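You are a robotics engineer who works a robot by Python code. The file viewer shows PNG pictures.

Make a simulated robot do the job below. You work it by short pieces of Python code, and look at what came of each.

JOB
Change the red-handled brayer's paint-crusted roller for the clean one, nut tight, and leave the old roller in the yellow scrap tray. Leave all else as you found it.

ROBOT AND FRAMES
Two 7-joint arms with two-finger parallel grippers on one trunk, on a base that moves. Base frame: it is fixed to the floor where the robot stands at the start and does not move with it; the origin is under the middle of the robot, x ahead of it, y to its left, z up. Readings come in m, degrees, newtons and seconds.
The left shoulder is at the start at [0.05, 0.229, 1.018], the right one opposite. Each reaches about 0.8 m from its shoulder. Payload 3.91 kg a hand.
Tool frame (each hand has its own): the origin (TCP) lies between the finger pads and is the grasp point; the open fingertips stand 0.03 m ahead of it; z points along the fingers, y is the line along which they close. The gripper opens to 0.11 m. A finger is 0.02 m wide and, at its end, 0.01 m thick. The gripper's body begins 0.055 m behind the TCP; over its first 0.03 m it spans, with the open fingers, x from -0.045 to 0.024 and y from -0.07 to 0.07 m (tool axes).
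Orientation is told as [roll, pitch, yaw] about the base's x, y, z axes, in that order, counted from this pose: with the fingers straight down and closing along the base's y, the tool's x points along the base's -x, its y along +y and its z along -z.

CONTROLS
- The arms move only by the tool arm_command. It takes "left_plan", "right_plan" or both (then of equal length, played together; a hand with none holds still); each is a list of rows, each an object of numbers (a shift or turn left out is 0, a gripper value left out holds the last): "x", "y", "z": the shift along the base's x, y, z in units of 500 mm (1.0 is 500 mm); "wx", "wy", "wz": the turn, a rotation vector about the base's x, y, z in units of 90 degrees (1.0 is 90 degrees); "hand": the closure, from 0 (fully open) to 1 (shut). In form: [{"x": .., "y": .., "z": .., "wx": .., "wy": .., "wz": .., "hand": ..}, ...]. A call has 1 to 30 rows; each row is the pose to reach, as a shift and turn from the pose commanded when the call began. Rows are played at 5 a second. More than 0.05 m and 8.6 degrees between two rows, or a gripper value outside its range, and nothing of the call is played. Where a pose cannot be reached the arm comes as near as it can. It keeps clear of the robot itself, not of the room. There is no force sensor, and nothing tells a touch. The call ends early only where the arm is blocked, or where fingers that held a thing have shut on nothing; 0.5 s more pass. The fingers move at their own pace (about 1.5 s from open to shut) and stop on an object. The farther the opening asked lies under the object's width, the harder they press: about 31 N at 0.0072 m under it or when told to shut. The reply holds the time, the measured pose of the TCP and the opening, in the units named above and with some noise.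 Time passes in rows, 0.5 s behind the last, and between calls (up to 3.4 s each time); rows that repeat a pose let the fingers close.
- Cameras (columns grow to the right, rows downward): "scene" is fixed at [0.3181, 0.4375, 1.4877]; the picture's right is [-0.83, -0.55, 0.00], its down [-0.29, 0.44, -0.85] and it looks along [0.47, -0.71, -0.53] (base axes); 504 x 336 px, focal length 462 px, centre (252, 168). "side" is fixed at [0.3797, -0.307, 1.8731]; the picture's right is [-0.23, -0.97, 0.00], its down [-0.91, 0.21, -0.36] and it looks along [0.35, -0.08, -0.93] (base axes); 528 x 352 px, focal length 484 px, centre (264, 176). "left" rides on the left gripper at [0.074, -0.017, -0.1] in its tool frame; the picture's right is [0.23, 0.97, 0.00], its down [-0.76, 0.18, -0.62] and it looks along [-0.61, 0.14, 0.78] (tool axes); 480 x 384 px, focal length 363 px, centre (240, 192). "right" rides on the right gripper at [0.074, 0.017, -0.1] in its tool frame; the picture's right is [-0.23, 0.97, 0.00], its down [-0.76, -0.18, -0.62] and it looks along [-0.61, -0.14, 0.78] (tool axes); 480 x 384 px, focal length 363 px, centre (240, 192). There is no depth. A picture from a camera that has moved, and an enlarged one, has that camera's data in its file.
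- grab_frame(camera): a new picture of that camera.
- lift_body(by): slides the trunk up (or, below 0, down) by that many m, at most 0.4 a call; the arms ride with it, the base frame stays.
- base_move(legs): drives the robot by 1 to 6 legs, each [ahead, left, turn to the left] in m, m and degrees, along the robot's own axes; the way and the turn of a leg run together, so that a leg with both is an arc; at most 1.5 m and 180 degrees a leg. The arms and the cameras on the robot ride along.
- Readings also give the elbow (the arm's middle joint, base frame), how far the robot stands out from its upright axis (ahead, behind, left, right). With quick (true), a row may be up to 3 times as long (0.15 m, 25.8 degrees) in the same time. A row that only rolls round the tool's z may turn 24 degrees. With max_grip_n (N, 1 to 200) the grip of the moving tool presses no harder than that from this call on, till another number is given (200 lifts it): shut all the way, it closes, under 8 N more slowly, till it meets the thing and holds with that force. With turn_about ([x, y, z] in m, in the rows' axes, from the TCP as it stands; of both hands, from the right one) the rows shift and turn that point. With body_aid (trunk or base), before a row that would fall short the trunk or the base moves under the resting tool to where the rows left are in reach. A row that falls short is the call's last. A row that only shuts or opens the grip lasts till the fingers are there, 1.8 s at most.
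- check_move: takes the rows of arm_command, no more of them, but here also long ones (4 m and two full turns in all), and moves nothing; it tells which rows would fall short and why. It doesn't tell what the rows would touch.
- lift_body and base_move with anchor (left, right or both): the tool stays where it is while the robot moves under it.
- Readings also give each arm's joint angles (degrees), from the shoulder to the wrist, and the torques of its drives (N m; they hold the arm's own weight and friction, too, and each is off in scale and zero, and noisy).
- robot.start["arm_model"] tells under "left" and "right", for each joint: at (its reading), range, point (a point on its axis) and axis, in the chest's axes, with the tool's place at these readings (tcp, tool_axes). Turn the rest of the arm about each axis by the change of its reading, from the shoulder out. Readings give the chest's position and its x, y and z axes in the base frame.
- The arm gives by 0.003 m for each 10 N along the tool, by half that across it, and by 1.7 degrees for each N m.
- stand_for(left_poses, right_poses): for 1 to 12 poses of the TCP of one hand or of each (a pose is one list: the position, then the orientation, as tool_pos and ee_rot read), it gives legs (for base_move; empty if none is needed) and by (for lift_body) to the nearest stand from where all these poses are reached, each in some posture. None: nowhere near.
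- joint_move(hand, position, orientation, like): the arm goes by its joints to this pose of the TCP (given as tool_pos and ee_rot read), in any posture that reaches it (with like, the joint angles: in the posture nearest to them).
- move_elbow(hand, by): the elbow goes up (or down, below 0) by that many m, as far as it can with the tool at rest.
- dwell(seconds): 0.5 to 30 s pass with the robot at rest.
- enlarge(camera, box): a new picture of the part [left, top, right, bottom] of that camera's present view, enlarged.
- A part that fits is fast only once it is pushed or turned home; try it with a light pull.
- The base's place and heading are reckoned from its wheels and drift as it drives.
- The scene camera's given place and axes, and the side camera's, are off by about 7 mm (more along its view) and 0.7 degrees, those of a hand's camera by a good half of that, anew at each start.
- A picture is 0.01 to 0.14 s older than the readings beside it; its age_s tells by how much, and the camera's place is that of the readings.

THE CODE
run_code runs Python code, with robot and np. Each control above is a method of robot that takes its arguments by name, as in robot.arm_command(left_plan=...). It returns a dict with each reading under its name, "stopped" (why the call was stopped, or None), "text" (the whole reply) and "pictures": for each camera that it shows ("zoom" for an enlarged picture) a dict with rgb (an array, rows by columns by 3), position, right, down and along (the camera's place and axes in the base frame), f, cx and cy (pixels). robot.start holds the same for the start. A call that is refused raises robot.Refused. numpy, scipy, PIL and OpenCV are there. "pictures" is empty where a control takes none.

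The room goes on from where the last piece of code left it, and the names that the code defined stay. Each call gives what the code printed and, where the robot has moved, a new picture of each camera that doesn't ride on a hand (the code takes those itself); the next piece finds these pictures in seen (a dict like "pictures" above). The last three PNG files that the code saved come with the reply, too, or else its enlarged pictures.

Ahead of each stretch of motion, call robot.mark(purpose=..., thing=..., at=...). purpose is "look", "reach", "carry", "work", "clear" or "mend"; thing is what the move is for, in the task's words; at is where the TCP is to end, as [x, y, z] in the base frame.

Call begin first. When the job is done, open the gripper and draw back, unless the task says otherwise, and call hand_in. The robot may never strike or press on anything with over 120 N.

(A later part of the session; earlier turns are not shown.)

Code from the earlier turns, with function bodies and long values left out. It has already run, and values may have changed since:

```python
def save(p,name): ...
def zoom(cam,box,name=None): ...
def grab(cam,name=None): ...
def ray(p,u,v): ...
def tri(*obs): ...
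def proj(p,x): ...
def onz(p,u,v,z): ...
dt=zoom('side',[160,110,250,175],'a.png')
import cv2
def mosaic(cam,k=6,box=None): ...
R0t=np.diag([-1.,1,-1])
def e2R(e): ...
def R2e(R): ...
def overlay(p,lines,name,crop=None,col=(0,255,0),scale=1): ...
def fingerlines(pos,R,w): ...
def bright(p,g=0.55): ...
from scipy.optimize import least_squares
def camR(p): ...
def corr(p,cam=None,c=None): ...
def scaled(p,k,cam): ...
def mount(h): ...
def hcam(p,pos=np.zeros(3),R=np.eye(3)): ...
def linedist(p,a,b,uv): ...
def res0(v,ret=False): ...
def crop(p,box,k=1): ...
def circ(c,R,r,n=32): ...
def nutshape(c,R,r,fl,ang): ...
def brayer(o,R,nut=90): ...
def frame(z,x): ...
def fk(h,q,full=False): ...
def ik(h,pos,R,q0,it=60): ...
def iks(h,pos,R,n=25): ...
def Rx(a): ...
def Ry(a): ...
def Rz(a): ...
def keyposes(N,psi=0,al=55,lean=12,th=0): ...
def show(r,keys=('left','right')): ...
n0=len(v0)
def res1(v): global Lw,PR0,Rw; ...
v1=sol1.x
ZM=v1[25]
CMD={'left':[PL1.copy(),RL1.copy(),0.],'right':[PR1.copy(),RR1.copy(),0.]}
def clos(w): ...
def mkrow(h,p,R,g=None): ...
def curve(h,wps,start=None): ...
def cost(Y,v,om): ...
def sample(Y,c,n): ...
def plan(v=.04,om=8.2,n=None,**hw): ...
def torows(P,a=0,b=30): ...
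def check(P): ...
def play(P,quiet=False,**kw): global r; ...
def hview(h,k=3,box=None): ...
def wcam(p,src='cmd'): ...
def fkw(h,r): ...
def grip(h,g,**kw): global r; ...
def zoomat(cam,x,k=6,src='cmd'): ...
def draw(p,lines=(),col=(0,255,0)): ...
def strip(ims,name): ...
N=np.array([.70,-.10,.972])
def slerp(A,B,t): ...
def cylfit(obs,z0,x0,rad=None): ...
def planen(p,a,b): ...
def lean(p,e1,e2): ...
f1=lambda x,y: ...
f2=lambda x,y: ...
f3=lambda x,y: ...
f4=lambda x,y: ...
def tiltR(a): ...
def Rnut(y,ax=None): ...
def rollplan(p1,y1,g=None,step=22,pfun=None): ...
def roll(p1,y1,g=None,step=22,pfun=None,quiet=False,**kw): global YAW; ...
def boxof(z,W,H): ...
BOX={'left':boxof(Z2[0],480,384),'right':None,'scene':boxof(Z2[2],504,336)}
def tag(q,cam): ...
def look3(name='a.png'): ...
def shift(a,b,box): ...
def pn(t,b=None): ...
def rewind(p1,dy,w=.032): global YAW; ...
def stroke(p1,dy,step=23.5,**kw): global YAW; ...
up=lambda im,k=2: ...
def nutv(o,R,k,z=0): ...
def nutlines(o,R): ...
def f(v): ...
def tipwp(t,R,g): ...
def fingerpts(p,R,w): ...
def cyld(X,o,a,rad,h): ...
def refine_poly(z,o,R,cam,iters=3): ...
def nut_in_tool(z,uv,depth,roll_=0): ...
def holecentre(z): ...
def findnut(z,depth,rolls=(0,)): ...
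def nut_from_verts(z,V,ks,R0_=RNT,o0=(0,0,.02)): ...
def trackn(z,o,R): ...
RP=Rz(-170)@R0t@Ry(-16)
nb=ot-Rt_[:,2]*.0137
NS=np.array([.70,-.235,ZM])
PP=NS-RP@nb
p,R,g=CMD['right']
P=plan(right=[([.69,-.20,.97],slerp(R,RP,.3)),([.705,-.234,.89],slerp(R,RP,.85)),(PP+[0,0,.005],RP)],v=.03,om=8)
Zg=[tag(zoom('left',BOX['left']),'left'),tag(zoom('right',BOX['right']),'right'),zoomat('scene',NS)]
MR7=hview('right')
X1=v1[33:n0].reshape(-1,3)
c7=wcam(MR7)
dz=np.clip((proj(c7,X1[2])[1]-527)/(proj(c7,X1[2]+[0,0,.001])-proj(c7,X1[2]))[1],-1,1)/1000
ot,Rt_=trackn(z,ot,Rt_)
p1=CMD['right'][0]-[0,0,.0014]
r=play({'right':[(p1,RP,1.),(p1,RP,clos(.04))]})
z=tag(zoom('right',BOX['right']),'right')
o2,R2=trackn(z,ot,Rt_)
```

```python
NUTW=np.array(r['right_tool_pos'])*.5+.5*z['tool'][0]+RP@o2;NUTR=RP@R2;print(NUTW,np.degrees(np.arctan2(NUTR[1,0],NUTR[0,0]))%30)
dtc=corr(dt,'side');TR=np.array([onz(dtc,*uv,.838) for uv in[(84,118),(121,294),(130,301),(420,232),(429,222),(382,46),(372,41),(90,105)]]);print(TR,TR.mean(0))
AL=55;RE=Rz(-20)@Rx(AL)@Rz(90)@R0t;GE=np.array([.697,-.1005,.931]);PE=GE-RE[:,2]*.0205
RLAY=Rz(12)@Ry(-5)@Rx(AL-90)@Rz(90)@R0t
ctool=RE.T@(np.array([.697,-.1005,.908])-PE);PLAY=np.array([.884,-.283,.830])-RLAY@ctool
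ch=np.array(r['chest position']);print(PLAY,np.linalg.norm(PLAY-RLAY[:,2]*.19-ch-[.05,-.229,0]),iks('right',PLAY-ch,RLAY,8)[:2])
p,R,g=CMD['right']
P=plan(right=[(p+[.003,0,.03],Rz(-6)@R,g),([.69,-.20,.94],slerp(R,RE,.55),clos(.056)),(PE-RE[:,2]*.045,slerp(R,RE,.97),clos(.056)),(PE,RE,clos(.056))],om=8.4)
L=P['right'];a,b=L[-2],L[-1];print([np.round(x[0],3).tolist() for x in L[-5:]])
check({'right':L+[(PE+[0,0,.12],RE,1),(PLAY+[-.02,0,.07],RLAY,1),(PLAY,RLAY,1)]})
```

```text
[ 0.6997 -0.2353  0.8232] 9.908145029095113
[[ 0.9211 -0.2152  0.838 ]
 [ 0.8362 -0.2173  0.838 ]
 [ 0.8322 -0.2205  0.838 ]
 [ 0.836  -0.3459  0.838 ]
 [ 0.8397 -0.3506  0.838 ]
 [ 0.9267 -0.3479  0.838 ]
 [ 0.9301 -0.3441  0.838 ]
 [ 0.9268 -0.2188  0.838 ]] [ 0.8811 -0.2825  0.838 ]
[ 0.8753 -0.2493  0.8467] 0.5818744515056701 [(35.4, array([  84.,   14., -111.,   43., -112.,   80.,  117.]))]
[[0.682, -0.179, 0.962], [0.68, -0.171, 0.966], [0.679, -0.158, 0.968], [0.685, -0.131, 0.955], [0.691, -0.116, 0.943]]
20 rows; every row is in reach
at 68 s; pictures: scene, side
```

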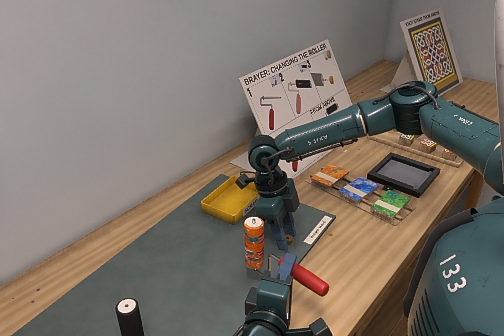

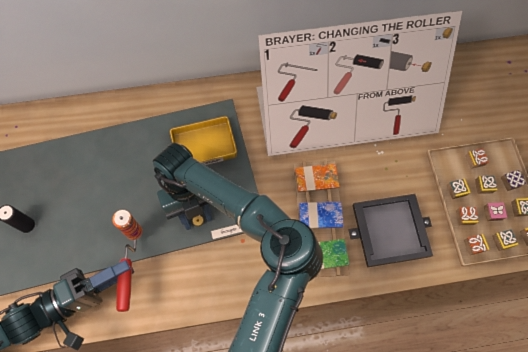

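```python
P=plan(right=[(p+[.003,0,.03],Rz(-6)@R,g),([.69,-.20,.94],slerp(R,RE,.55),clos(.056)),(PE-RE[:,2]*.045,slerp(R,RE,.97),clos(.056)),(PE,RE,clos(.056))],om=8.4,v=.022)
cl_=[cyld(fingerpts(p_,R_,.11*(1-g_)),np.array([.697,-.1005,.958]),np.array([0,0,1.]),.018,.1) for p_,R_,g_ in P['right']];print(np.round(cl_,3));assert min(cl_)>.005
robot.mark(purpose='reach',thing='paint-crusted roller',at=PE.tolist())
r=play(P)
MR8=hview('right');ML8=hview('left');zs8=zoomat('scene',N-[0,0,.06],4);print(MR8['tool'][0]-CMD['right'][0])
save(crop(MR8,[400,0,1100,820]),'a.png');strip([up(zs8['rgb'])[:,330:730],ML8['rgb'][480:860,250:1100]],'b.png')
```

```text
[0.088 0.086 0.082 0.075 0.068 0.061 0.053 0.047 0.042 0.038 0.036 0.036
 0.034 0.032 0.029 0.021 0.01  0.01  0.01 ]
t 71.8 stopped None chest [0.2253, 0.0213, 1.1381]
  left [0.605, -0.0666, 0.9083] [-89.6, 0.2, 16.7] w 0.024 q [38.8, 32.1, -76.7, 110.3, 24.5, 0.5, 110.5] tq [13.83, -0.72, 5.73, 4.83, 0.0, 1.77, -0.16]
  right [0.692, -0.1153, 0.9433] [-0.1, -55.2, 70.2] w 0.0567 q [89.2, 62.0, -105.3, 111.2, -57.8, 27.0, 132.9] tq [9.6, -0.01, 7.7, 0.18, 0.26, -0.76, 0.09]
  err left [0.3 0.4 0.4] [ 0.2 -0.   0.1]
  err right [0.7 1.  0.5] [ 0.17 -0.12  0.12]
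[ 0.0016  0.0004 -0.0004]
at 72 s; pictures: scene, side, a.png, b.png
```

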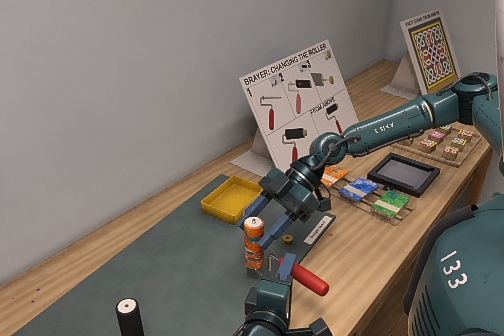

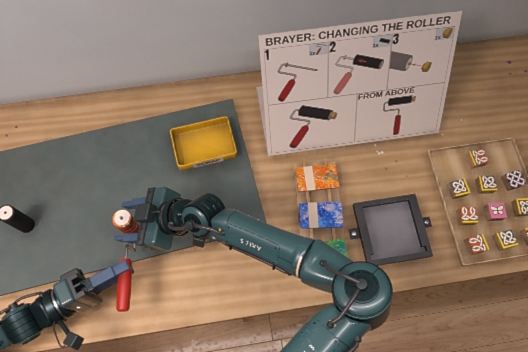

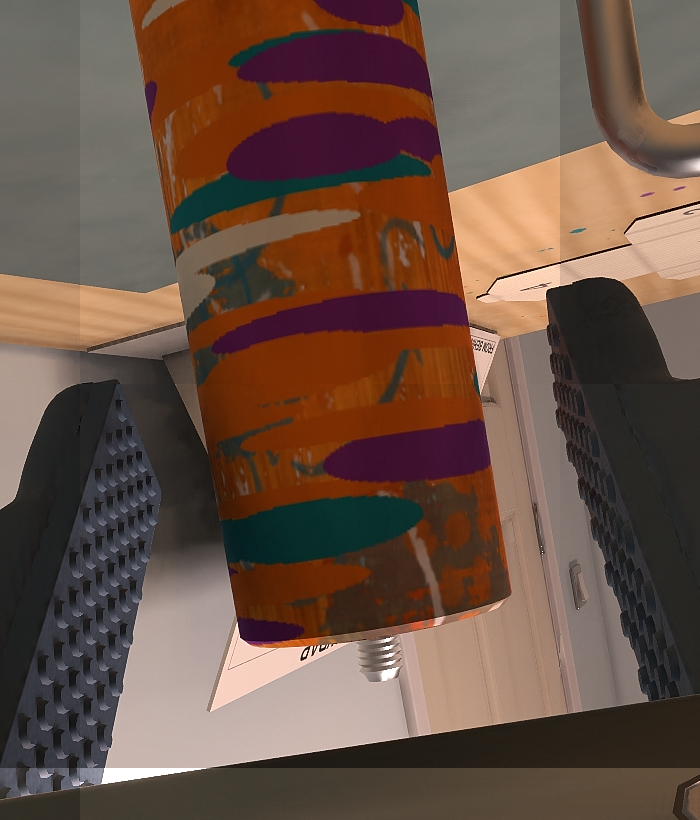

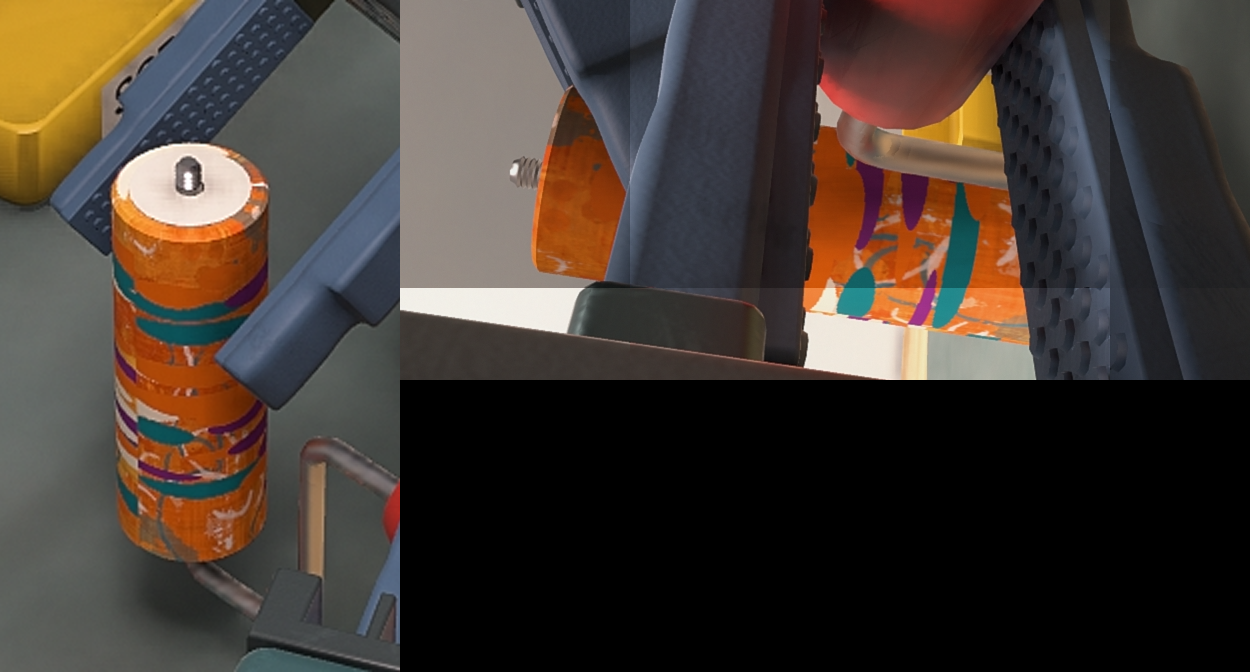

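```python
from scipy.ndimage import map_coordinates as mc
def snap(p,a,b,w=4,n=40):
    """refine an edge a-b to sub-pixel"""
    im=cv2.GaussianBlur(bright(p,.6)['rgb'].astype(np.float32),(0,0),.8)
    a=np.array(a,float);b=np.array(b,float);d=(b-a)/np.linalg.norm(b-a);nn=np.array([-d[1],d[0]]);T=np.linspace(.03,.97,n);S=np.arange(-w,w+.01,.2);O=[]
    X=a+T[:,None,None]*(b-a)+S[None,:,None]*nn
    pr=np.array([mc(im[:,:,ch],[X[...,1]-.5,X[...,0]-.5],order=2,mode='nearest') for ch in range(3)]);O=S[np.linalg.norm(np.gradient(pr,axis=2),axis=0).argmax(1)]
    s_=least_squares(lambda v:v[0]+(v[1]-v[0])*T-O,[np.median(O)]*2,loss='cauchy',f_scale=.3)
    return [tuple(a+nn*s_.x[0]),tuple(b+nn*s_.x[1])]
f1=lambda x,y:((x+330)/2,y/2);f3=lambda x,y:(x-150,y+480);f4=lambda x,y:(x+400,y)
E=[(wcam(zs8),[f1(112,195),f1(117,520)],[f1(270,195),f1(267,515)]),(wcam(MR8),[f4(129,0),f4(241,636)],[f4(418,0),f4(511,594)]),
(wcam(ML8,'read'),[f3(574,86),f3(835,128)],[f3(538,270),f3(1028,343)])]
E[:2]=[(p,snap(p,*a),snap(p,*b)) for p,a,b in E[:2]]
Ns=np.array([lean(*e) for e in E]);print(Ns)
a=np.linalg.lstsq(Ns[:,:2],-Ns[:,2],rcond=None)[0];print('lean deg',np.degrees(a),np.degrees(Ns@np.r_[a,1]))
x,e=cylfit([(p,uv) for p,a_,b_ in E[1:2] for uv in a_+b_],.931,GE,.018);print(x,e)
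x2,e=cylfit([(p,uv) for p,a_,b_ in E[:2] for uv in a_+b_],.931,GE);print(x2,e)
print('tool y offset',(np.r_[x[:2],.931]-PE)@RE[:,1])
```

```text
[[ 0.8168  0.5769 -0.0101]
 [ 0.9007 -0.4343 -0.0147]
 [ 0.4827  0.8758 -0.0052]]
lean deg [ 0.8494 -0.1549] [ 0.0254 -0.0111 -0.0223]
[ 0.6973 -0.0991  0.0193  0.0061  0.018 ] [ 0. -0.  0. -0.]
[ 0.6965 -0.1008  0.0144 -0.0024  0.0177] [ 0.29 -0.42  0.29 -0.47  0.09  0.05  0.16  0.01]
tool y offset 0.00020906451210502138
at 72 s; pictures: none, as the robot has not moved
```

```python
AX=np.r_[a,1.];AX/=np.linalg.norm(AX);Tt=tiltR(AX)
RE2=Tt@RE;PE2=GE+Tt@(PE-GE)
zl0=tag(zoom('left',BOX['left']),'left')
r=play({'right':[(PE2,RE2,clos(.046)),(PE2,RE2,1.)]},quiet=True,max_grip_n=25);print(r['right_gripper_width'])
robot.mark(purpose='work',thing='paint-crusted roller',at=(PE2+AX*.125).tolist())
r=play({'right':[(PE2+AX*d,RE2,1.) for d in(.001,.003,.005)]})
zl1=tag(zoom('left',BOX['left']),'left');zs9=zoomat('scene',N-[0,0,.06],4);ML9=hview('left')
strip([up(zs9['rgb'])[:,330:730],ML9['rgb'][480:860,250:1100]],'b.png')
print(shift(ML8,ML9,[680,590,850,670]))
```

```text
0.035
t 74.0 stopped None chest [0.2252, 0.0213, 1.1381]
  left [0.6048, -0.0662, 0.9097] [-89.9, -0.1, 16.6] w 0.024 q [38.7, 32.0, -76.6, 110.2, 24.4, 0.6, 110.4] tq [12.27, -0.31, 5.0, 4.59, 0.04, 1.32, -0.08]
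  right [0.6908, -0.1152, 0.948] [1.7, -54.9, 68.9] w 0.0349 q [89.8, 62.0, -105.0, 110.9, -57.2, 28.3, 133.6] tq [10.63, 0.12, 8.89, 0.31, 0.46, -0.91, 0.1]
  err left [0.1 0.8 1.8] [-0.01 -0.38  0.01]
  err right [-0.7  1.1  0.2] [0.1  0.1  0.29]
[ 0.09 -0.09  0.77]
at 74 s; pictures: scene, side, b.png
```

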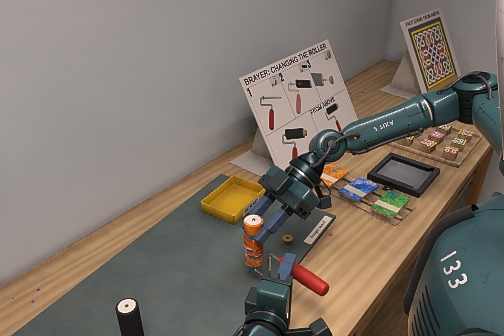

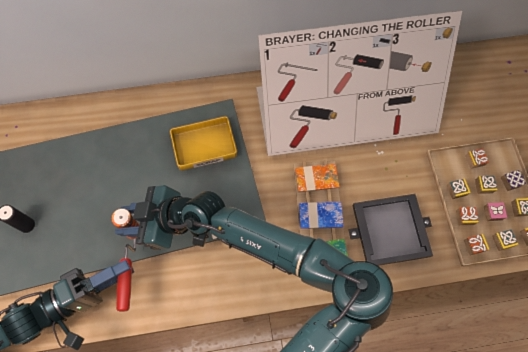

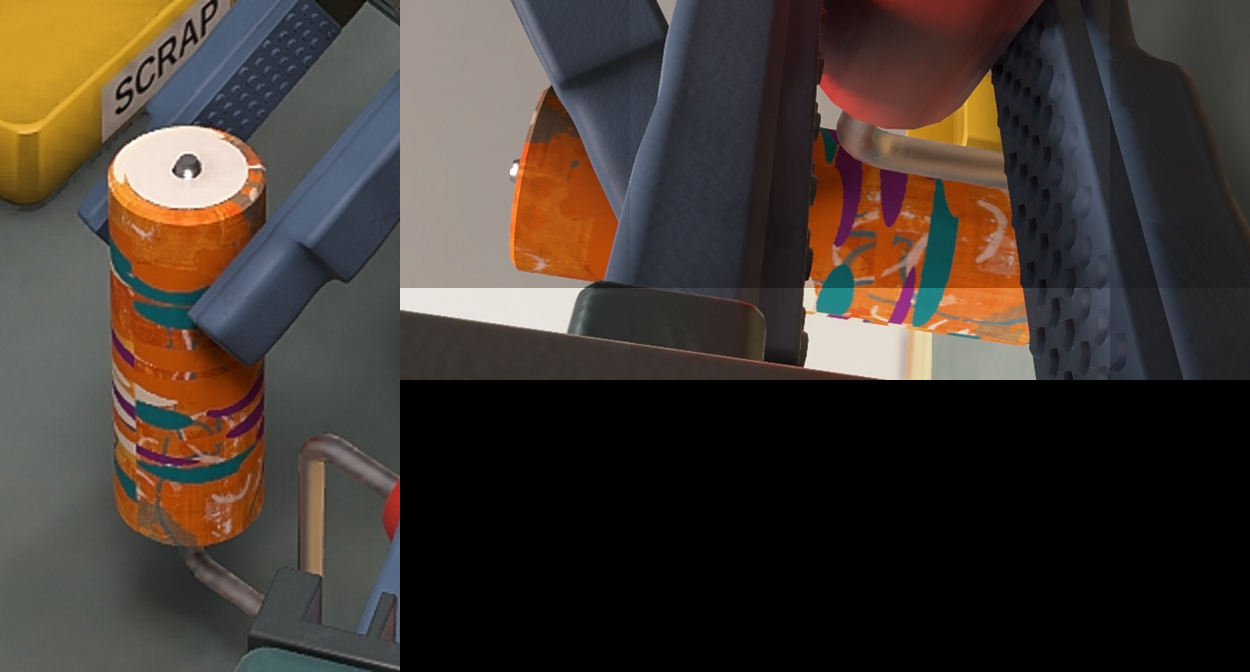

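```python
ds=[.012,.025,.04,.055,.07,.085,.1,.113,.122]
r=play({'right':[(PE2+AX*d+np.array([-.0003,-.0007,0])*min(1,d/.025),RE2,1.) for d in ds]})
zs10=zoomat('scene',N-[0,0,.06],4);ML10=hview('left');zd10=zoomat('side',N-[0,0,.06]);MR10=hview('right')
strip([up(zs10['rgb'])[:,330:730],ML10['rgb'][400:860,0:1100]],'b.png');strip([up(zd10['rgb'])[:,330:730],MR10['rgb'][:760,400:1100]],'a.png')
```

```text
t 76.2 stopped None chest [0.2245, 0.0213, 1.1369]
  left [0.6047, -0.066, 0.9094] [-89.8, -0.1, 16.6] w 0.024 q [38.9, 32.1, -76.5, 110.5, 24.5, 0.3, 110.5] tq [12.65, -0.37, 5.37, 4.44, 0.05, 1.33, -0.06]
  right [0.6936, -0.1166, 1.0664] [1.6, -54.7, 68.8] w 0.0349 q [106.4, 63.0, -102.6, 112.1, -53.2, 40.3, 144.7] tq [9.99, -1.39, 8.76, -0.93, 0.52, -1.03, 0.05]
  err left [0.  1.  1.5] [ 0.09 -0.35  0.01]
  err right [0.7 0.7 1.6] [-0.11  0.12  0.11]
at 76 s; pictures: scene, side, b.png, a.png
```

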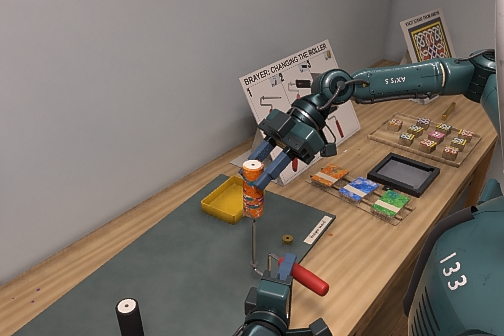

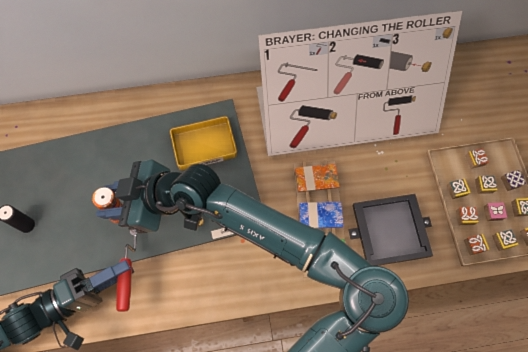

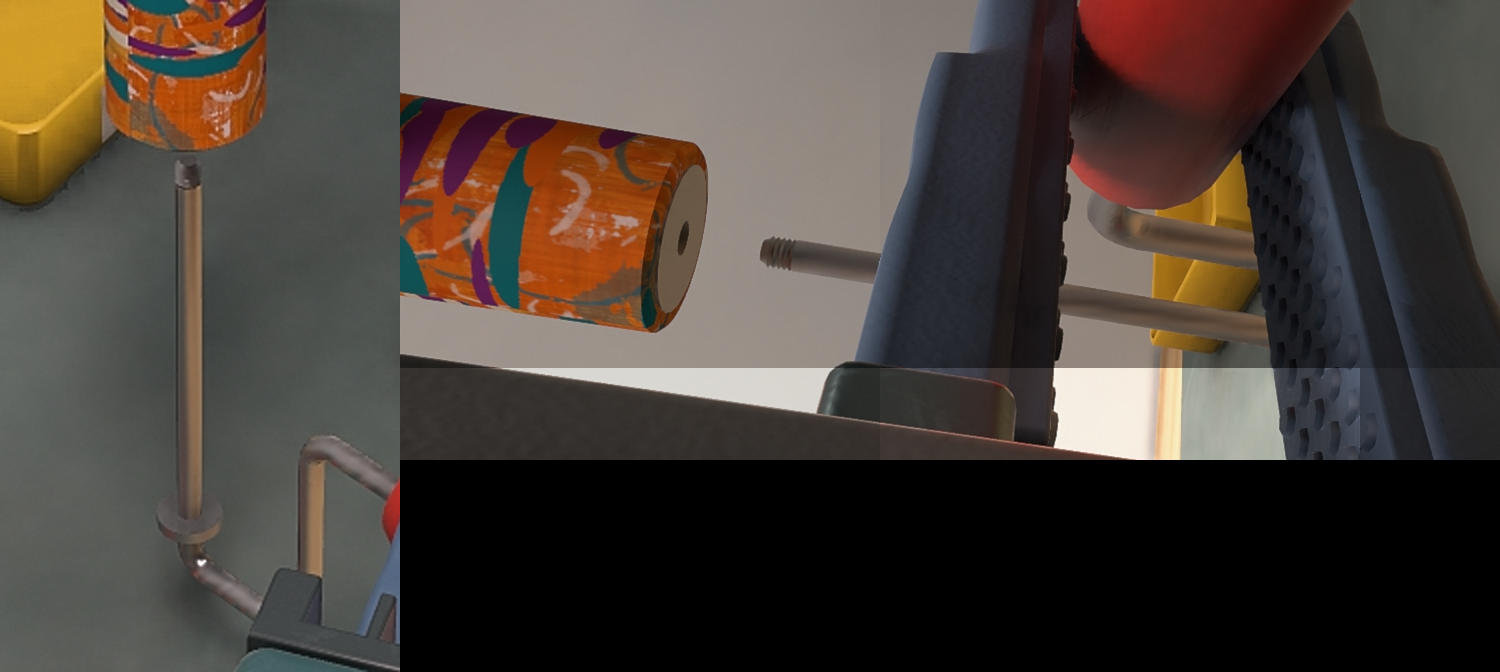

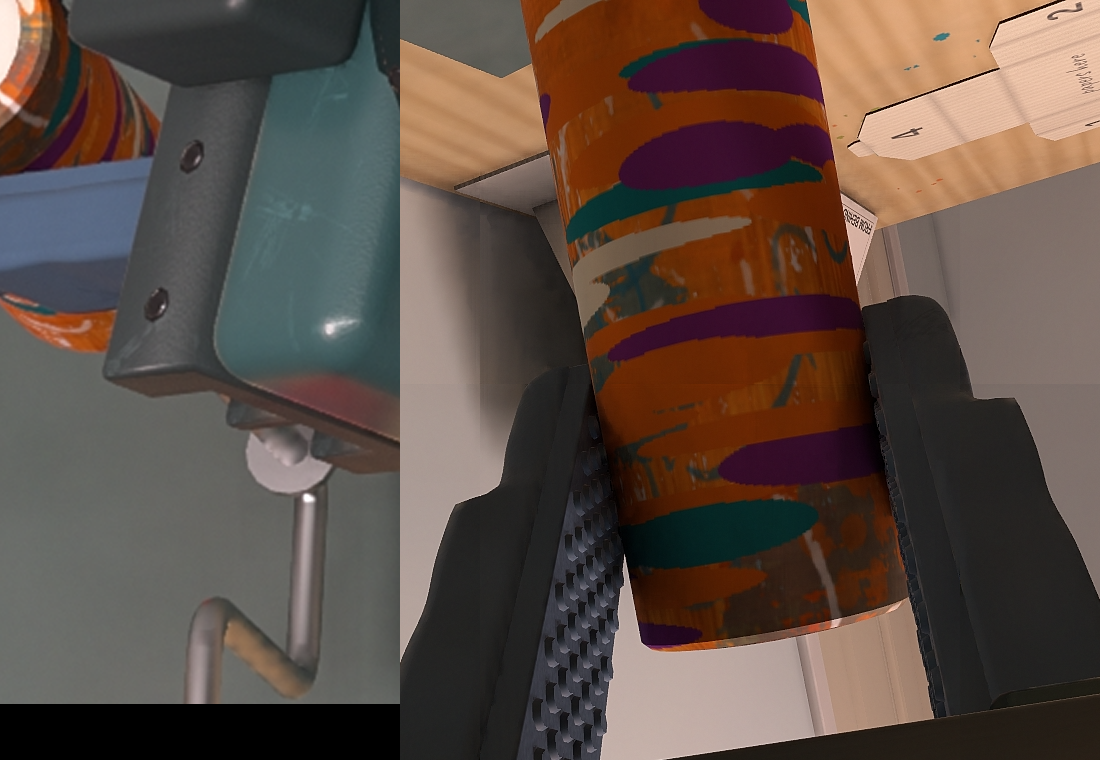

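```python
PLAY=np.array([.884,-.283,.831])-RLAY@ctool
p,R,g=CMD['right']
P=plan(right=[([.77,-.17,1.04],slerp(R,RLAY,.35)),(PLAY+[-.004,.003,.075],slerp(R,RLAY,.92)),(PLAY+[0,0,.032],RLAY)],v=.035,om=8.2);check(P)
robot.mark(purpose='carry',thing='paint-crusted roller',at=PLAY.tolist())
r=play(P)
zt1=zoomat('scene',[.88,-.28,.85],4);zt2=zoomat('side',[.88,-.28,.85],4);MR11=hview('right',2)
Rr=RLAY@RE.T;cc=PLAY+RLAY@ctool
Ls=[circ(cc+Rr[:,2]*s_,Rr,.018) for s_ in(-.05,.05)]+[list(TR)+[TR[0]]]
strip([draw(wcam(zt1),Ls),draw(wcam(zt2),Ls)],'a.png');strip([draw(wcam(MR11),Ls)[:580]],'b.png')
```

```text
13 rows; every row is in reach
t 79.2 stopped None chest [0.2245, 0.0212, 1.1365]
  left [0.6048, -0.0661, 0.9097] [-89.9, -0.1, 16.6] w 0.024 q [39.0, 32.2, -76.5, 110.6, 24.5, 0.2, 110.5] tq [12.28, -0.45, 5.17, 4.27, 0.02, 1.49, -0.1]
  right [0.8757, -0.25, 0.8792] [-6.2, 34.8, 98.5] w 0.0349 q [92.5, 12.9, -124.1, 46.4, -99.5, 77.1, 118.3] tq [17.76, -0.09, 4.11, -2.61, -0.74, 0.05, 0.11]
  err left [0.1 0.9 1.8] [-0.01 -0.38  0.01]
  err right [ 0.4 -0.7 -0.5] [ 0.06 -0.08  0.05]
at 79 s; pictures: scene, side, a.png, b.png
```

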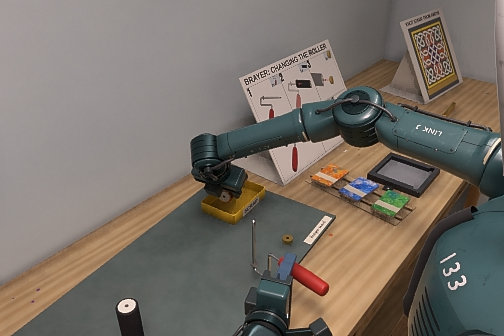

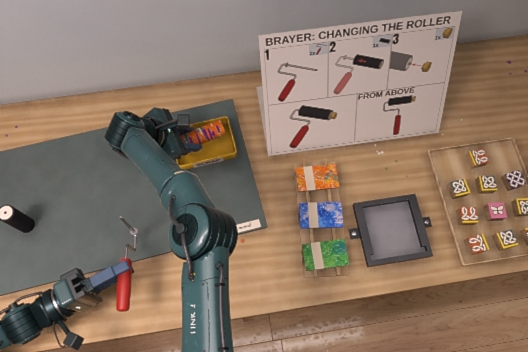

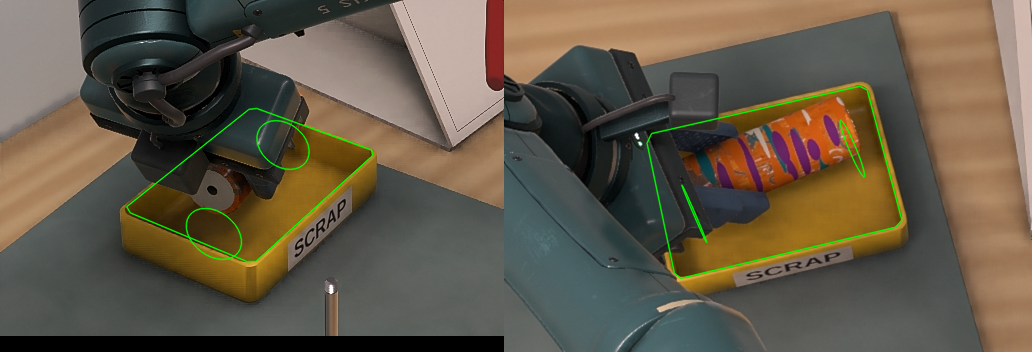

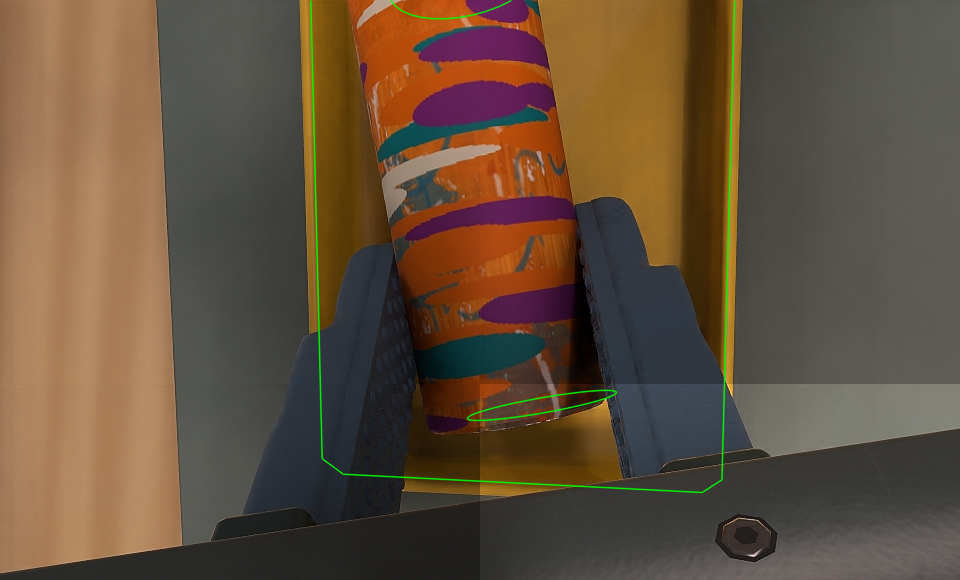

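```python
r=play({'right':[(PLAY+[0,0,d],RLAY,1.) for d in(.022,.01,.003,0)]})
za=hview('right',2)
robot.mark(purpose='clear',thing='paint-crusted roller',at=(PLAY+[0,.01,.06]).tolist())
grip('right',clos(.045))
zb=hview('right',2);zt1=zoomat('scene',[.88,-.28,.85],4)
strip([za['rgb'][:520,250:800],zb['rgb'][:520,250:800],draw(wcam(zt1),Ls[2:])],'a.png')
```

```text
t 80.3 stopped None chest [0.2245, 0.0212, 1.1365]
  left [0.6047, -0.0661, 0.9095] [-89.8, -0.1, 16.6] w 0.024 q [39.0, 32.1, -76.5, 110.6, 24.5, 0.2, 110.5] tq [13.01, -0.67, 5.4, 4.49, 0.04, 1.37, -0.06]
  right [0.8748, -0.2505, 0.8481] [-6.2, 34.8, 98.5] w 0.0349 q [88.6, 11.5, -124.5, 42.7, -100.4, 74.5, 118.4] tq [16.63, -0.54, 4.07, -2.91, -0.59, 0.12, 0.04]
  err left [0.  0.9 1.6] [ 0.09 -0.35  0.01]
  err right [-0.5 -1.2  0.4] [ 0.06 -0.08  0.05]
grip right 0.0445 t 80.8 None err [-0.4 -1.2  0.4]
at 81 s; pictures: scene, side, a.png
```

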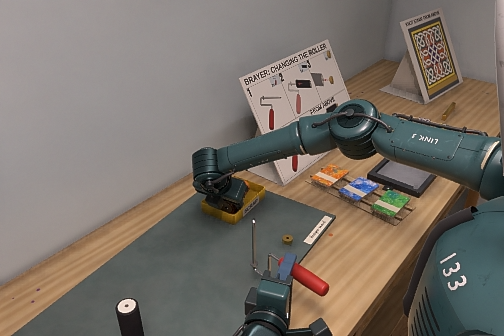

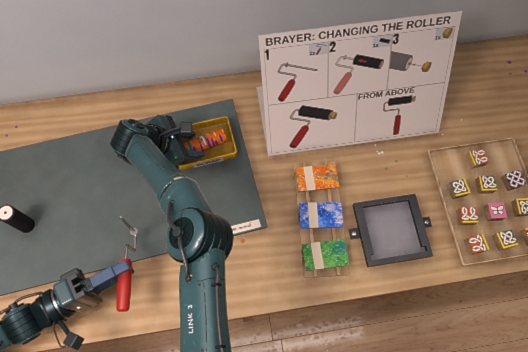

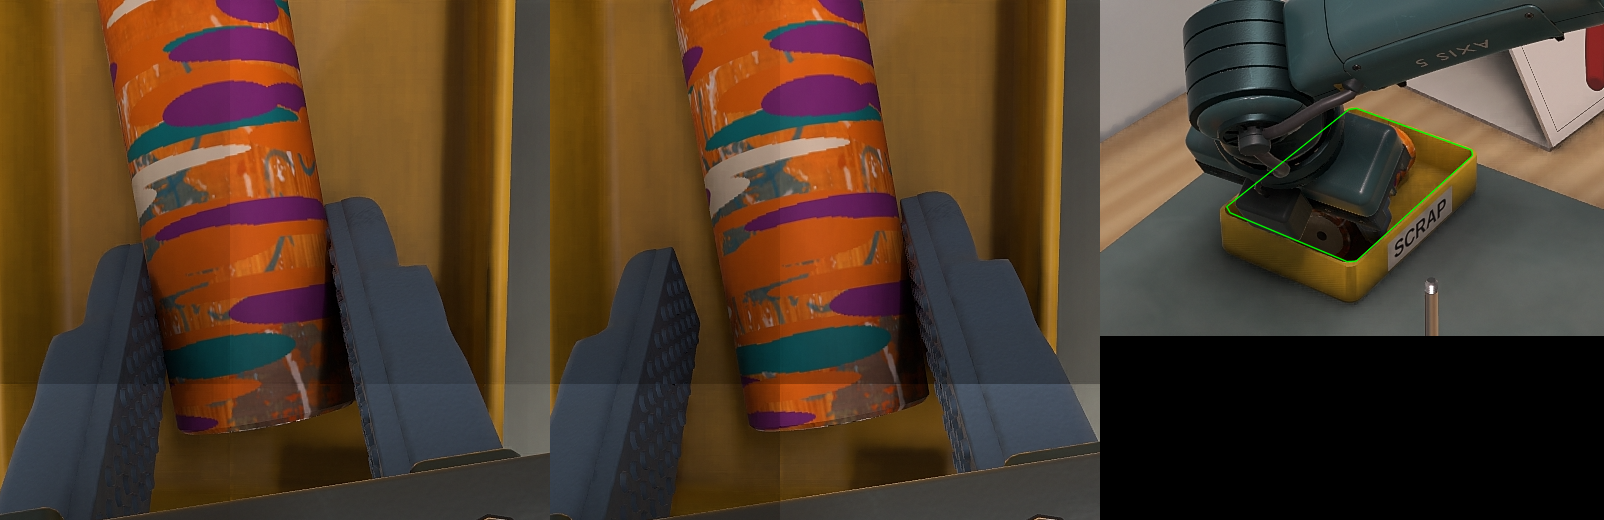

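```python
RC=Rz(30)@Ry(-20)@Rz(180)@R0t;CT=np.array([.7793,.1393,.9085]);GC=CT-[0,0,.019];PC=GC-RC[:,2]*.013
p,R,g=CMD['right']
P=plan(right=[(p-R[:,2]*.02+[-.001,0,.03],R,g),([.84,-.12,.985],slerp(R,RC,.35),clos(.06)),([.775,.08,.99],slerp(R,RC,.9),clos(.06)),(PC+[-.006,-.004,.05],RC),(PC,RC)],v=.04,om=8.3)
L=P['right'];k=3
check(P);print([np.round(x[0],3).tolist() for x in L[-6:]])
cl_=[cyld(fingerpts(p_,R_,.11*(1-g_)),CT,np.array([0,0,1.]),.018,.1) for p_,R_,g_ in L];print(np.round(cl_[-7:],3));assert min(cl_)>.008
robot.mark(purpose='reach',thing='clean roller',at=PC.tolist())
r=play(P)
MR12=hview('right');print(MR12['tool'][0]-CMD['right'][0])
rl=lambda top,R=np.eye(3):[circ(top,R,.0033),circ(top,R,.0142),circ(top-R[:,2]*.002,R,.018),circ(top-R[:,2]*.098,R,.018)]
strip([draw(bright(wcam(MR12),.7),rl(CT))[150:800,350:1150]],'a.png')
```

```text
18 rows; every row is in reach
[[0.785, 0.035, 0.99], [0.777, 0.066, 0.99], [0.772, 0.101, 0.983], [0.77, 0.13, 0.959], [0.772, 0.137, 0.921], [0.775, 0.137, 0.902]]
[0.09  0.068 0.053 0.043 0.022 0.011 0.012]
t 85.0 stopped None chest [0.225, 0.0213, 1.1361]
  left [0.6046, -0.0662, 0.9095] [-89.9, -0.1, 16.6] w 0.024 q [38.9, 32.1, -76.6, 110.4, 24.4, 0.4, 110.4] tq [13.27, 0.0, 5.36, 4.42, 0.05, 1.37, -0.05]
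  right [0.7747, 0.1364, 0.9032] [0.1, 20.0, -150.0] w 0.0587 q [92.9, -6.3, -106.8, 61.2, -92.4, 60.9, 40.9] tq [14.88, 0.63, 6.68, -1.09, -0.23, -0.42, 0.13]
  err left [-0.1  0.8  1.6] [-0.01 -0.38  0.01]
  err right [-0.7 -0.7  1.5] [-0.08 -0.05 -0.03]
[ 0.0003 -0.0012 -0.0009]
at 85 s; pictures: scene, side, a.png
```

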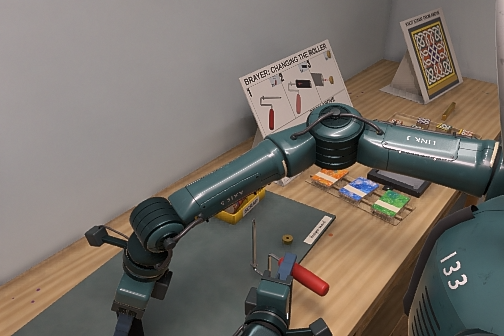

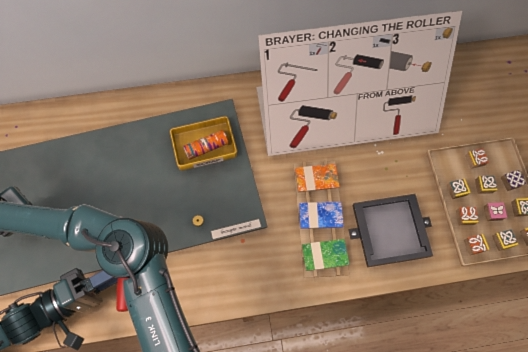

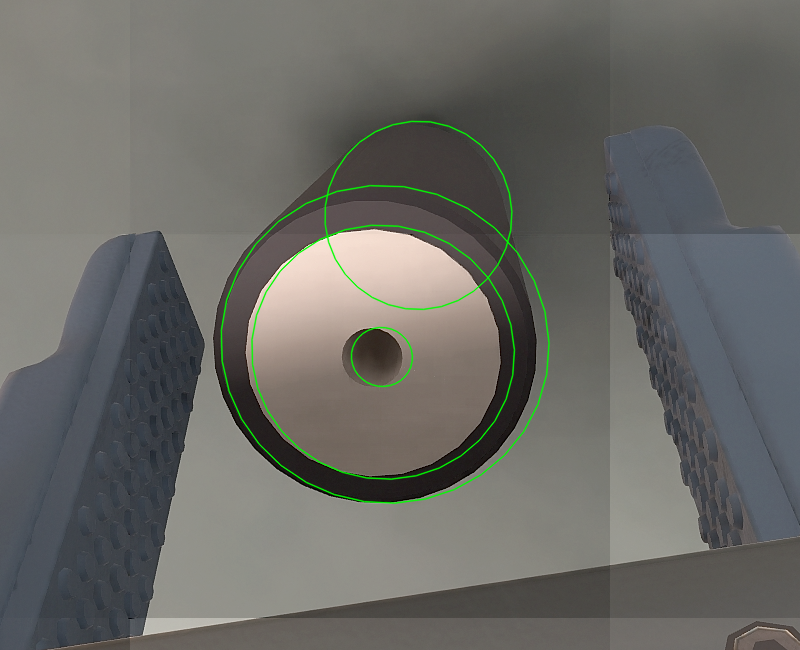

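```python
TIP=np.array([.6975,-.1005,.965])
zsA=mosaic('scene',6,[214,212,298,268]);zdA=zoomat('side',TIP-[0,0,.05]);MLA=hview('left',6,[80,180,320,244+60]);zlA=tag(zoom('left',BOX['left']),'left');zsB=tag(zoom('scene',BOX['scene']),'scene')
def sil(p,o,a,rad,t0,t1,w=6):
    out=[]
    for sg in(-1,1):
        pts=[]
        for t in(t0,t1):
            c=o+a*t;d=c-p['position'];d-=a*(d@a);D_=np.linalg.norm(d);d/=D_;n=np.cross(a,d)
            pts.append(proj(p,c+rad*(sg*n*np.sqrt(1-(rad/D_)**2)-d*rad/D_)))
        out.append(snap(p,*pts,w=w))
    return out
cL=wcam(MLA,'read')
e1=sil(cL,TIP,AX,.003,-.008,-.019,12);e2=sil(cL,TIP,AX,.003,-.062,-.075,12)
E=[(wcam(zsA),*sil(wcam(zsA),TIP,AX,.003,-.012,-.095,5)),(wcam(zdA),*sil(wcam(zdA),TIP,AX,.003,-.012,-.08,5)),(cL,[e1[0][0],e2[0][1]],[e1[1][0],e2[1][1]])]
Ns=np.array([lean(*e) for e in E]);print(Ns)
a=np.linalg.lstsq(Ns[:,:2],-Ns[:,2],rcond=None)[0];print('lean deg',np.degrees(a),np.degrees(Ns@np.r_[a,1]))
print(cylfit([(p,uv) for p,a_,b_ in E for uv in a_+b_],.965,TIP,.003))
def dl(p,es):
    im=p['rgb'].copy()
    for e in es:
        for uv in e:cv2.circle(im,(int(uv[0]),int(uv[1])),2,(0,255,0),-1)
    return im
strip([dl(E[0][0],E[0][1:])[:,170:330],dl(E[1][0],E[1][1:])[:,170:370],dl(cL,E[2][1:])[120:480,180:1150]],'a.png')
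```

```text
[[ 0.8212  0.5706 -0.0005]
 [-0.4665  0.8837  0.0373]
 [ 0.4834  0.8754  0.0016]]
lean deg [ 1.4723 -1.4202] [ 0.369   0.1957 -0.438 ]
(array([ 0.6982, -0.1023,  0.0242, -0.0253,  0.018 ]), array([ 0.16, -0.38, -0.22,  0.05,  0.1 , -0.12, -0.14,  0.15, -0.3 ,
        0.26,  0.26, -0.36]))
at 85 s; pictures: a.png
```

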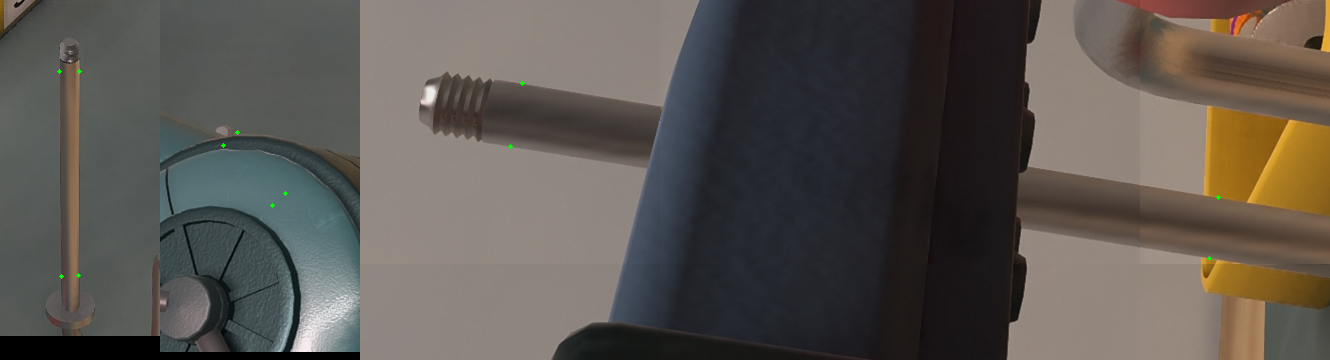

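```python
AX=np.array([.005,-.0026,1.]);AX/=np.linalg.norm(AX)
ct=corr(hcam(MR12));top_t=onz(ct,372+350,357.5+150,(RC.T@(CT-[0,0,.0012]-PC))[2]);print(top_t)
p,R,g=CMD['right'];p1=p+R[:,1]*top_t[1]
r=play({'right':[(p1,R,clos(.048)),(p1,R,1.)]},quiet=True,max_grip_n=25);print(r['right_gripper_width'])
top_t[1]=0;down_t=RC.T@[0,0,-1.];bot_t=top_t+down_t*.1
RI=tiltR(AX)@RC;PI=TIP+AX*.016-RI@bot_t;print(PI)
P=plan(right=[(p1+[0,-.003,.04],R),([.75,.06,1.055],slerp(R,RI,.5)),(PI+[.008,.025,.008],RI),(PI,RI)],v=.035)
print([np.round(x[0]+x[1]@bot_t,3).tolist() for x in P['right']])
robot.mark(purpose='carry',thing='clean roller',at=(PI-AX*.122).tolist())
r=play(P)
zl=tag(zoom('left',BOX['left']),'left');zs=zoomat('scene',TIP+[0,0,.015]);zr=zoomat('right',PI+RI@top_t,4)
strip([up(bright(zl,.6)['rgb']),up(bright(zs,.6)['rgb'])[:,300:700]],'a.png');strip([bright(zr)['rgb']],'b.png')
```

```text
[ 0.0059 -0.0012 -0.0037]
0.0359
[ 0.6943 -0.1029  1.0755]
[[0.779, 0.14, 0.824], [0.778, 0.136, 0.856], [0.775, 0.125, 0.887], [0.77, 0.109, 0.915], [0.763, 0.089, 0.94], [0.754, 0.065, 0.959], [0.744, 0.036, 0.971], [0.734, 0.006, 0.979], [0.723, -0.024, 0.985], [0.712, -0.055, 0.988], [0.702, -0.086, 0.987], [0.698, -0.101, 0.981]]
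t 88.9 stopped None chest [0.2261, 0.0222, 1.1371]
  left [0.6048, -0.0661, 0.9094] [-89.8, -0.1, 16.6] w 0.024 q [38.9, 32.1, -76.6, 110.5, 24.5, 0.3, 110.5] tq [12.29, -1.15, 5.59, 4.51, 0.04, 1.33, -0.08]
  right [0.6944, -0.104, 1.076] [-0.3, 19.8, -150.2] w 0.0356 q [115.3, 42.2, -98.8, 108.5, -81.1, 75.9, 36.6] tq [11.19, -1.65, 7.76, -2.23, -0.16, -0.38, 0.02]
  err left [0.1 0.9 1.5] [ 0.09 -0.35  0.01]
  err right [ 0.1 -1.1  0.5] [-0.    0.03 -0.1 ]
at 89 s; pictures: scene, side, a.png, b.png
```

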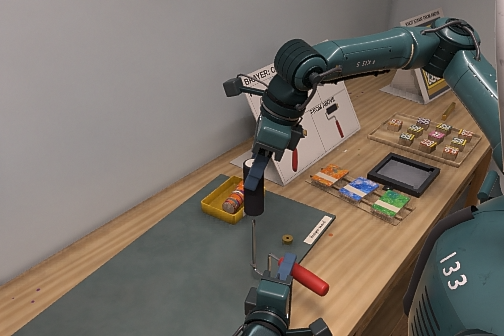

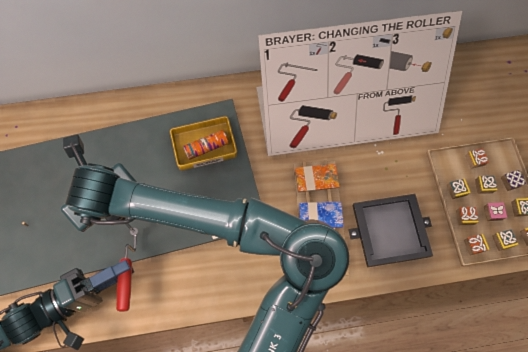

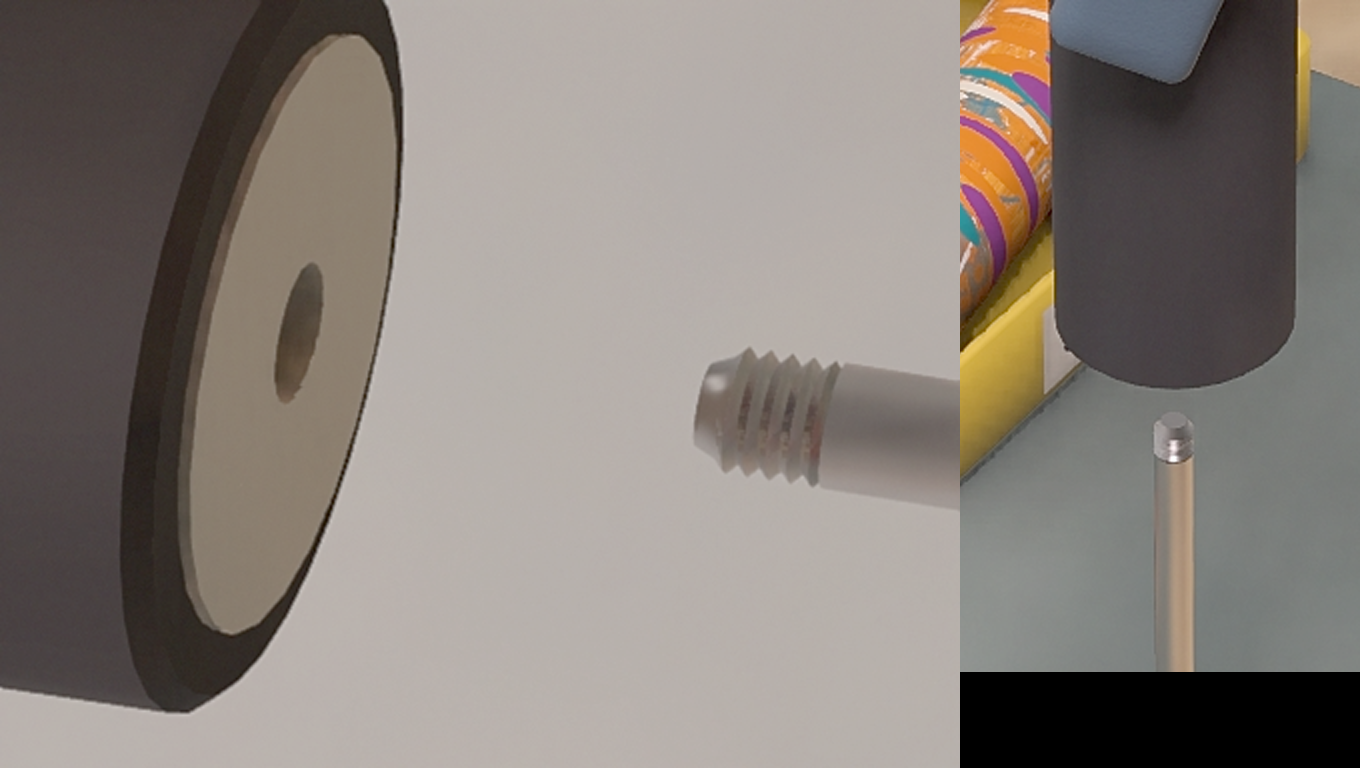

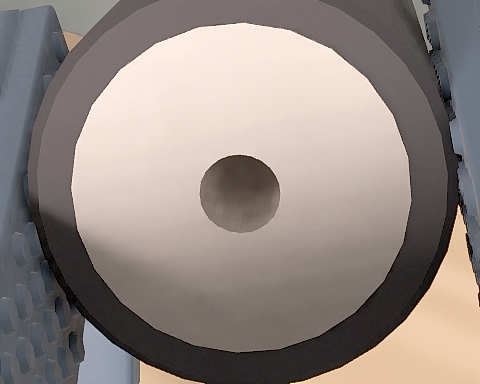

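```python
zq=zoom('side',[0,194,88,253]);strip([up(zq['rgb'][80:270,50:250],4)],'a.png');print(onz(corr(zq,'side'),144,176,.81))
def axplane(p,es):
    n=lean(p,*es);return n,n@p['position']
cL2=wcam(zl,'read');cS2=wcam(zs)
eL=[[tuple(np.array(uv)-[MLA['cx'],MLA['cy']]+[zl['cx'],zl['cy']]) for uv in e] for e in E[2][1:]]
nL,dL=axplane(cL2,eL)
o,d=ray(cL2,299/2,332.5/2);hole=o+d*np.linalg.norm(TIP+[0,0,.018]-o);offL=nL@hole-dL
nS,dS=axplane(*[E[0][0],E[0][1:]])
eR=sil(cS2,TIP,AX,.018,.022,.055,5);nR,dR=axplane(cS2,eR);eA=sil(cS2,TIP,AX,.003,-.01,-.04,5);nA,dA=axplane(cS2,eA)
q=TIP+AX*.018;offS=(nS@q-dS)-(nR@q-dR)
print(nL,offL,nS,offS,'axle moved',(nS@TIP-dS)-(nA@TIP-dA),'roller lean',nR)
off=np.linalg.solve([nL[:2],nS[:2]],[offL,offS]);print('bore offset mm',off*1000)
MLB=hview('left');cB=wcam(MLB,'read');eB=sil(cB,TIP,AX,.018,.022,.06,12);print(lean(cB,*eB),eB)
```

```text
[0.7842 0.1447 0.81  ]
[0.4834 0.8754 0.0029] -0.000294411556962193 [ 0.8212  0.5706 -0.0005] 0.001649090092786798 axle moved 0.00013994387351490278 roller lean [-0.8194 -0.5732  0.0049]
bore offset mm [ 3.6369 -2.3444]
[-0.4848 -0.8746 -0.0012] [[(np.float64(258.98032892327296), np.float64(533.8721999176377)), (np.float64(39.905456194576445), np.float64(496.22919001488305))], [(np.float64(218.0548225210624), np.float64(725.5688020656901)), (np.float64(-7.125947256524209), np.float64(692.0941499914634))]]
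at 89 s; pictures: a.png
```

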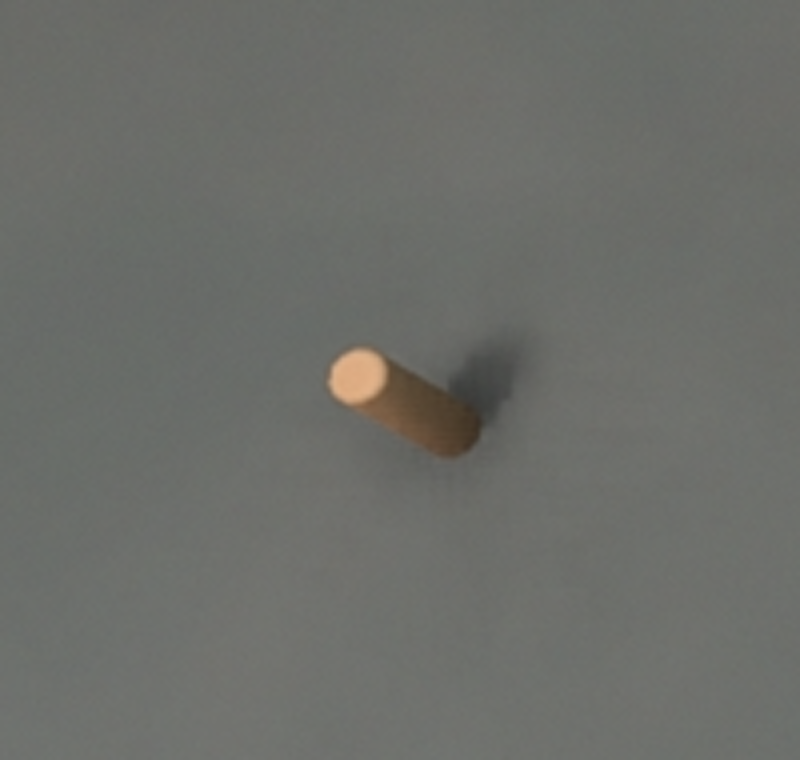

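```python
def axplane(p,es):
    n=lean(p,*es);n*=np.sign(n[1]);return n,n@p['position']
nR,dR=axplane(cS2,eR);nA,dA=axplane(cS2,eA)
offS=(nS@q-dS)-(nR@q-dR);print(offL,offS,'axle moved',(nS@TIP-dS)-(nA@TIP-dA))
off=np.linalg.solve([nL[:2],nS[:2]],[offL,offS]);print('bore offset mm',off*1000)
o,d=ray(cL2,703/2,403/2);tipw=o+d*np.linalg.norm(TIP-o);gap=(hole-tipw)@AX;print('gap',gap)
assert np.linalg.norm(off)<.0015
p,R,g=CMD['right'];p1=p-np.r_[off,0]-AX*(gap-.002)
r=play({'right':[(p+(p1-p)*s_,R,1.) for s_ in(.3,.75,1)]})
zl2=tag(zoom('left',BOX['left']),'left');zs2_=zoomat('scene',TIP+[0,0,.005]);c=wcam(zs2_)
nR,dR=axplane(c,sil(c,TIP,AX,.018,.007,.04,5));nA,dA=axplane(c,sil(c,TIP,AX,.003,-.018,-.05,5));print('scene off',(nA@TIP-dA)-(nR@TIP-dR),(nS@TIP-dS)-(nR@TIP-dR))
strip([up(bright(zl2,.6)['rgb'][100:300,260:480],3),bright(zs2_,.6)['rgb']],'a.png')
```

```text
-0.000294411556962193 -0.00011920864084880023 axle moved 0.00013994387351490278
bore offset mm [ 0.1436 -0.4156]
gap 0.018185441109474336
t 89.7 stopped None chest [0.2261, 0.0223, 1.1371]
  left [0.6047, -0.0662, 0.9094] [-89.8, -0.1, 16.6] w 0.024 q [38.9, 32.1, -76.6, 110.5, 24.5, 0.3, 110.5] tq [13.12, -0.61, 5.36, 4.51, 0.06, 1.41, -0.06]
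  right [0.6937, -0.1025, 1.0586] [-0.4, 19.7, -150.1] w 0.0356 q [113.7, 42.3, -99.7, 109.7, -83.2, 74.3, 37.7] tq [11.42, -1.17, 8.09, -1.74, -0.21, -0.55, 0.1]
  err left [0.  0.8 1.5] [ 0.09 -0.35  0.01]
  err right [-0.4 -0.  -0.7] [0.03 0.16 0.04]
scene off -0.00021579681926320315 -3.2371264446662273e-05
at 90 s; pictures: scene, side, a.png
```

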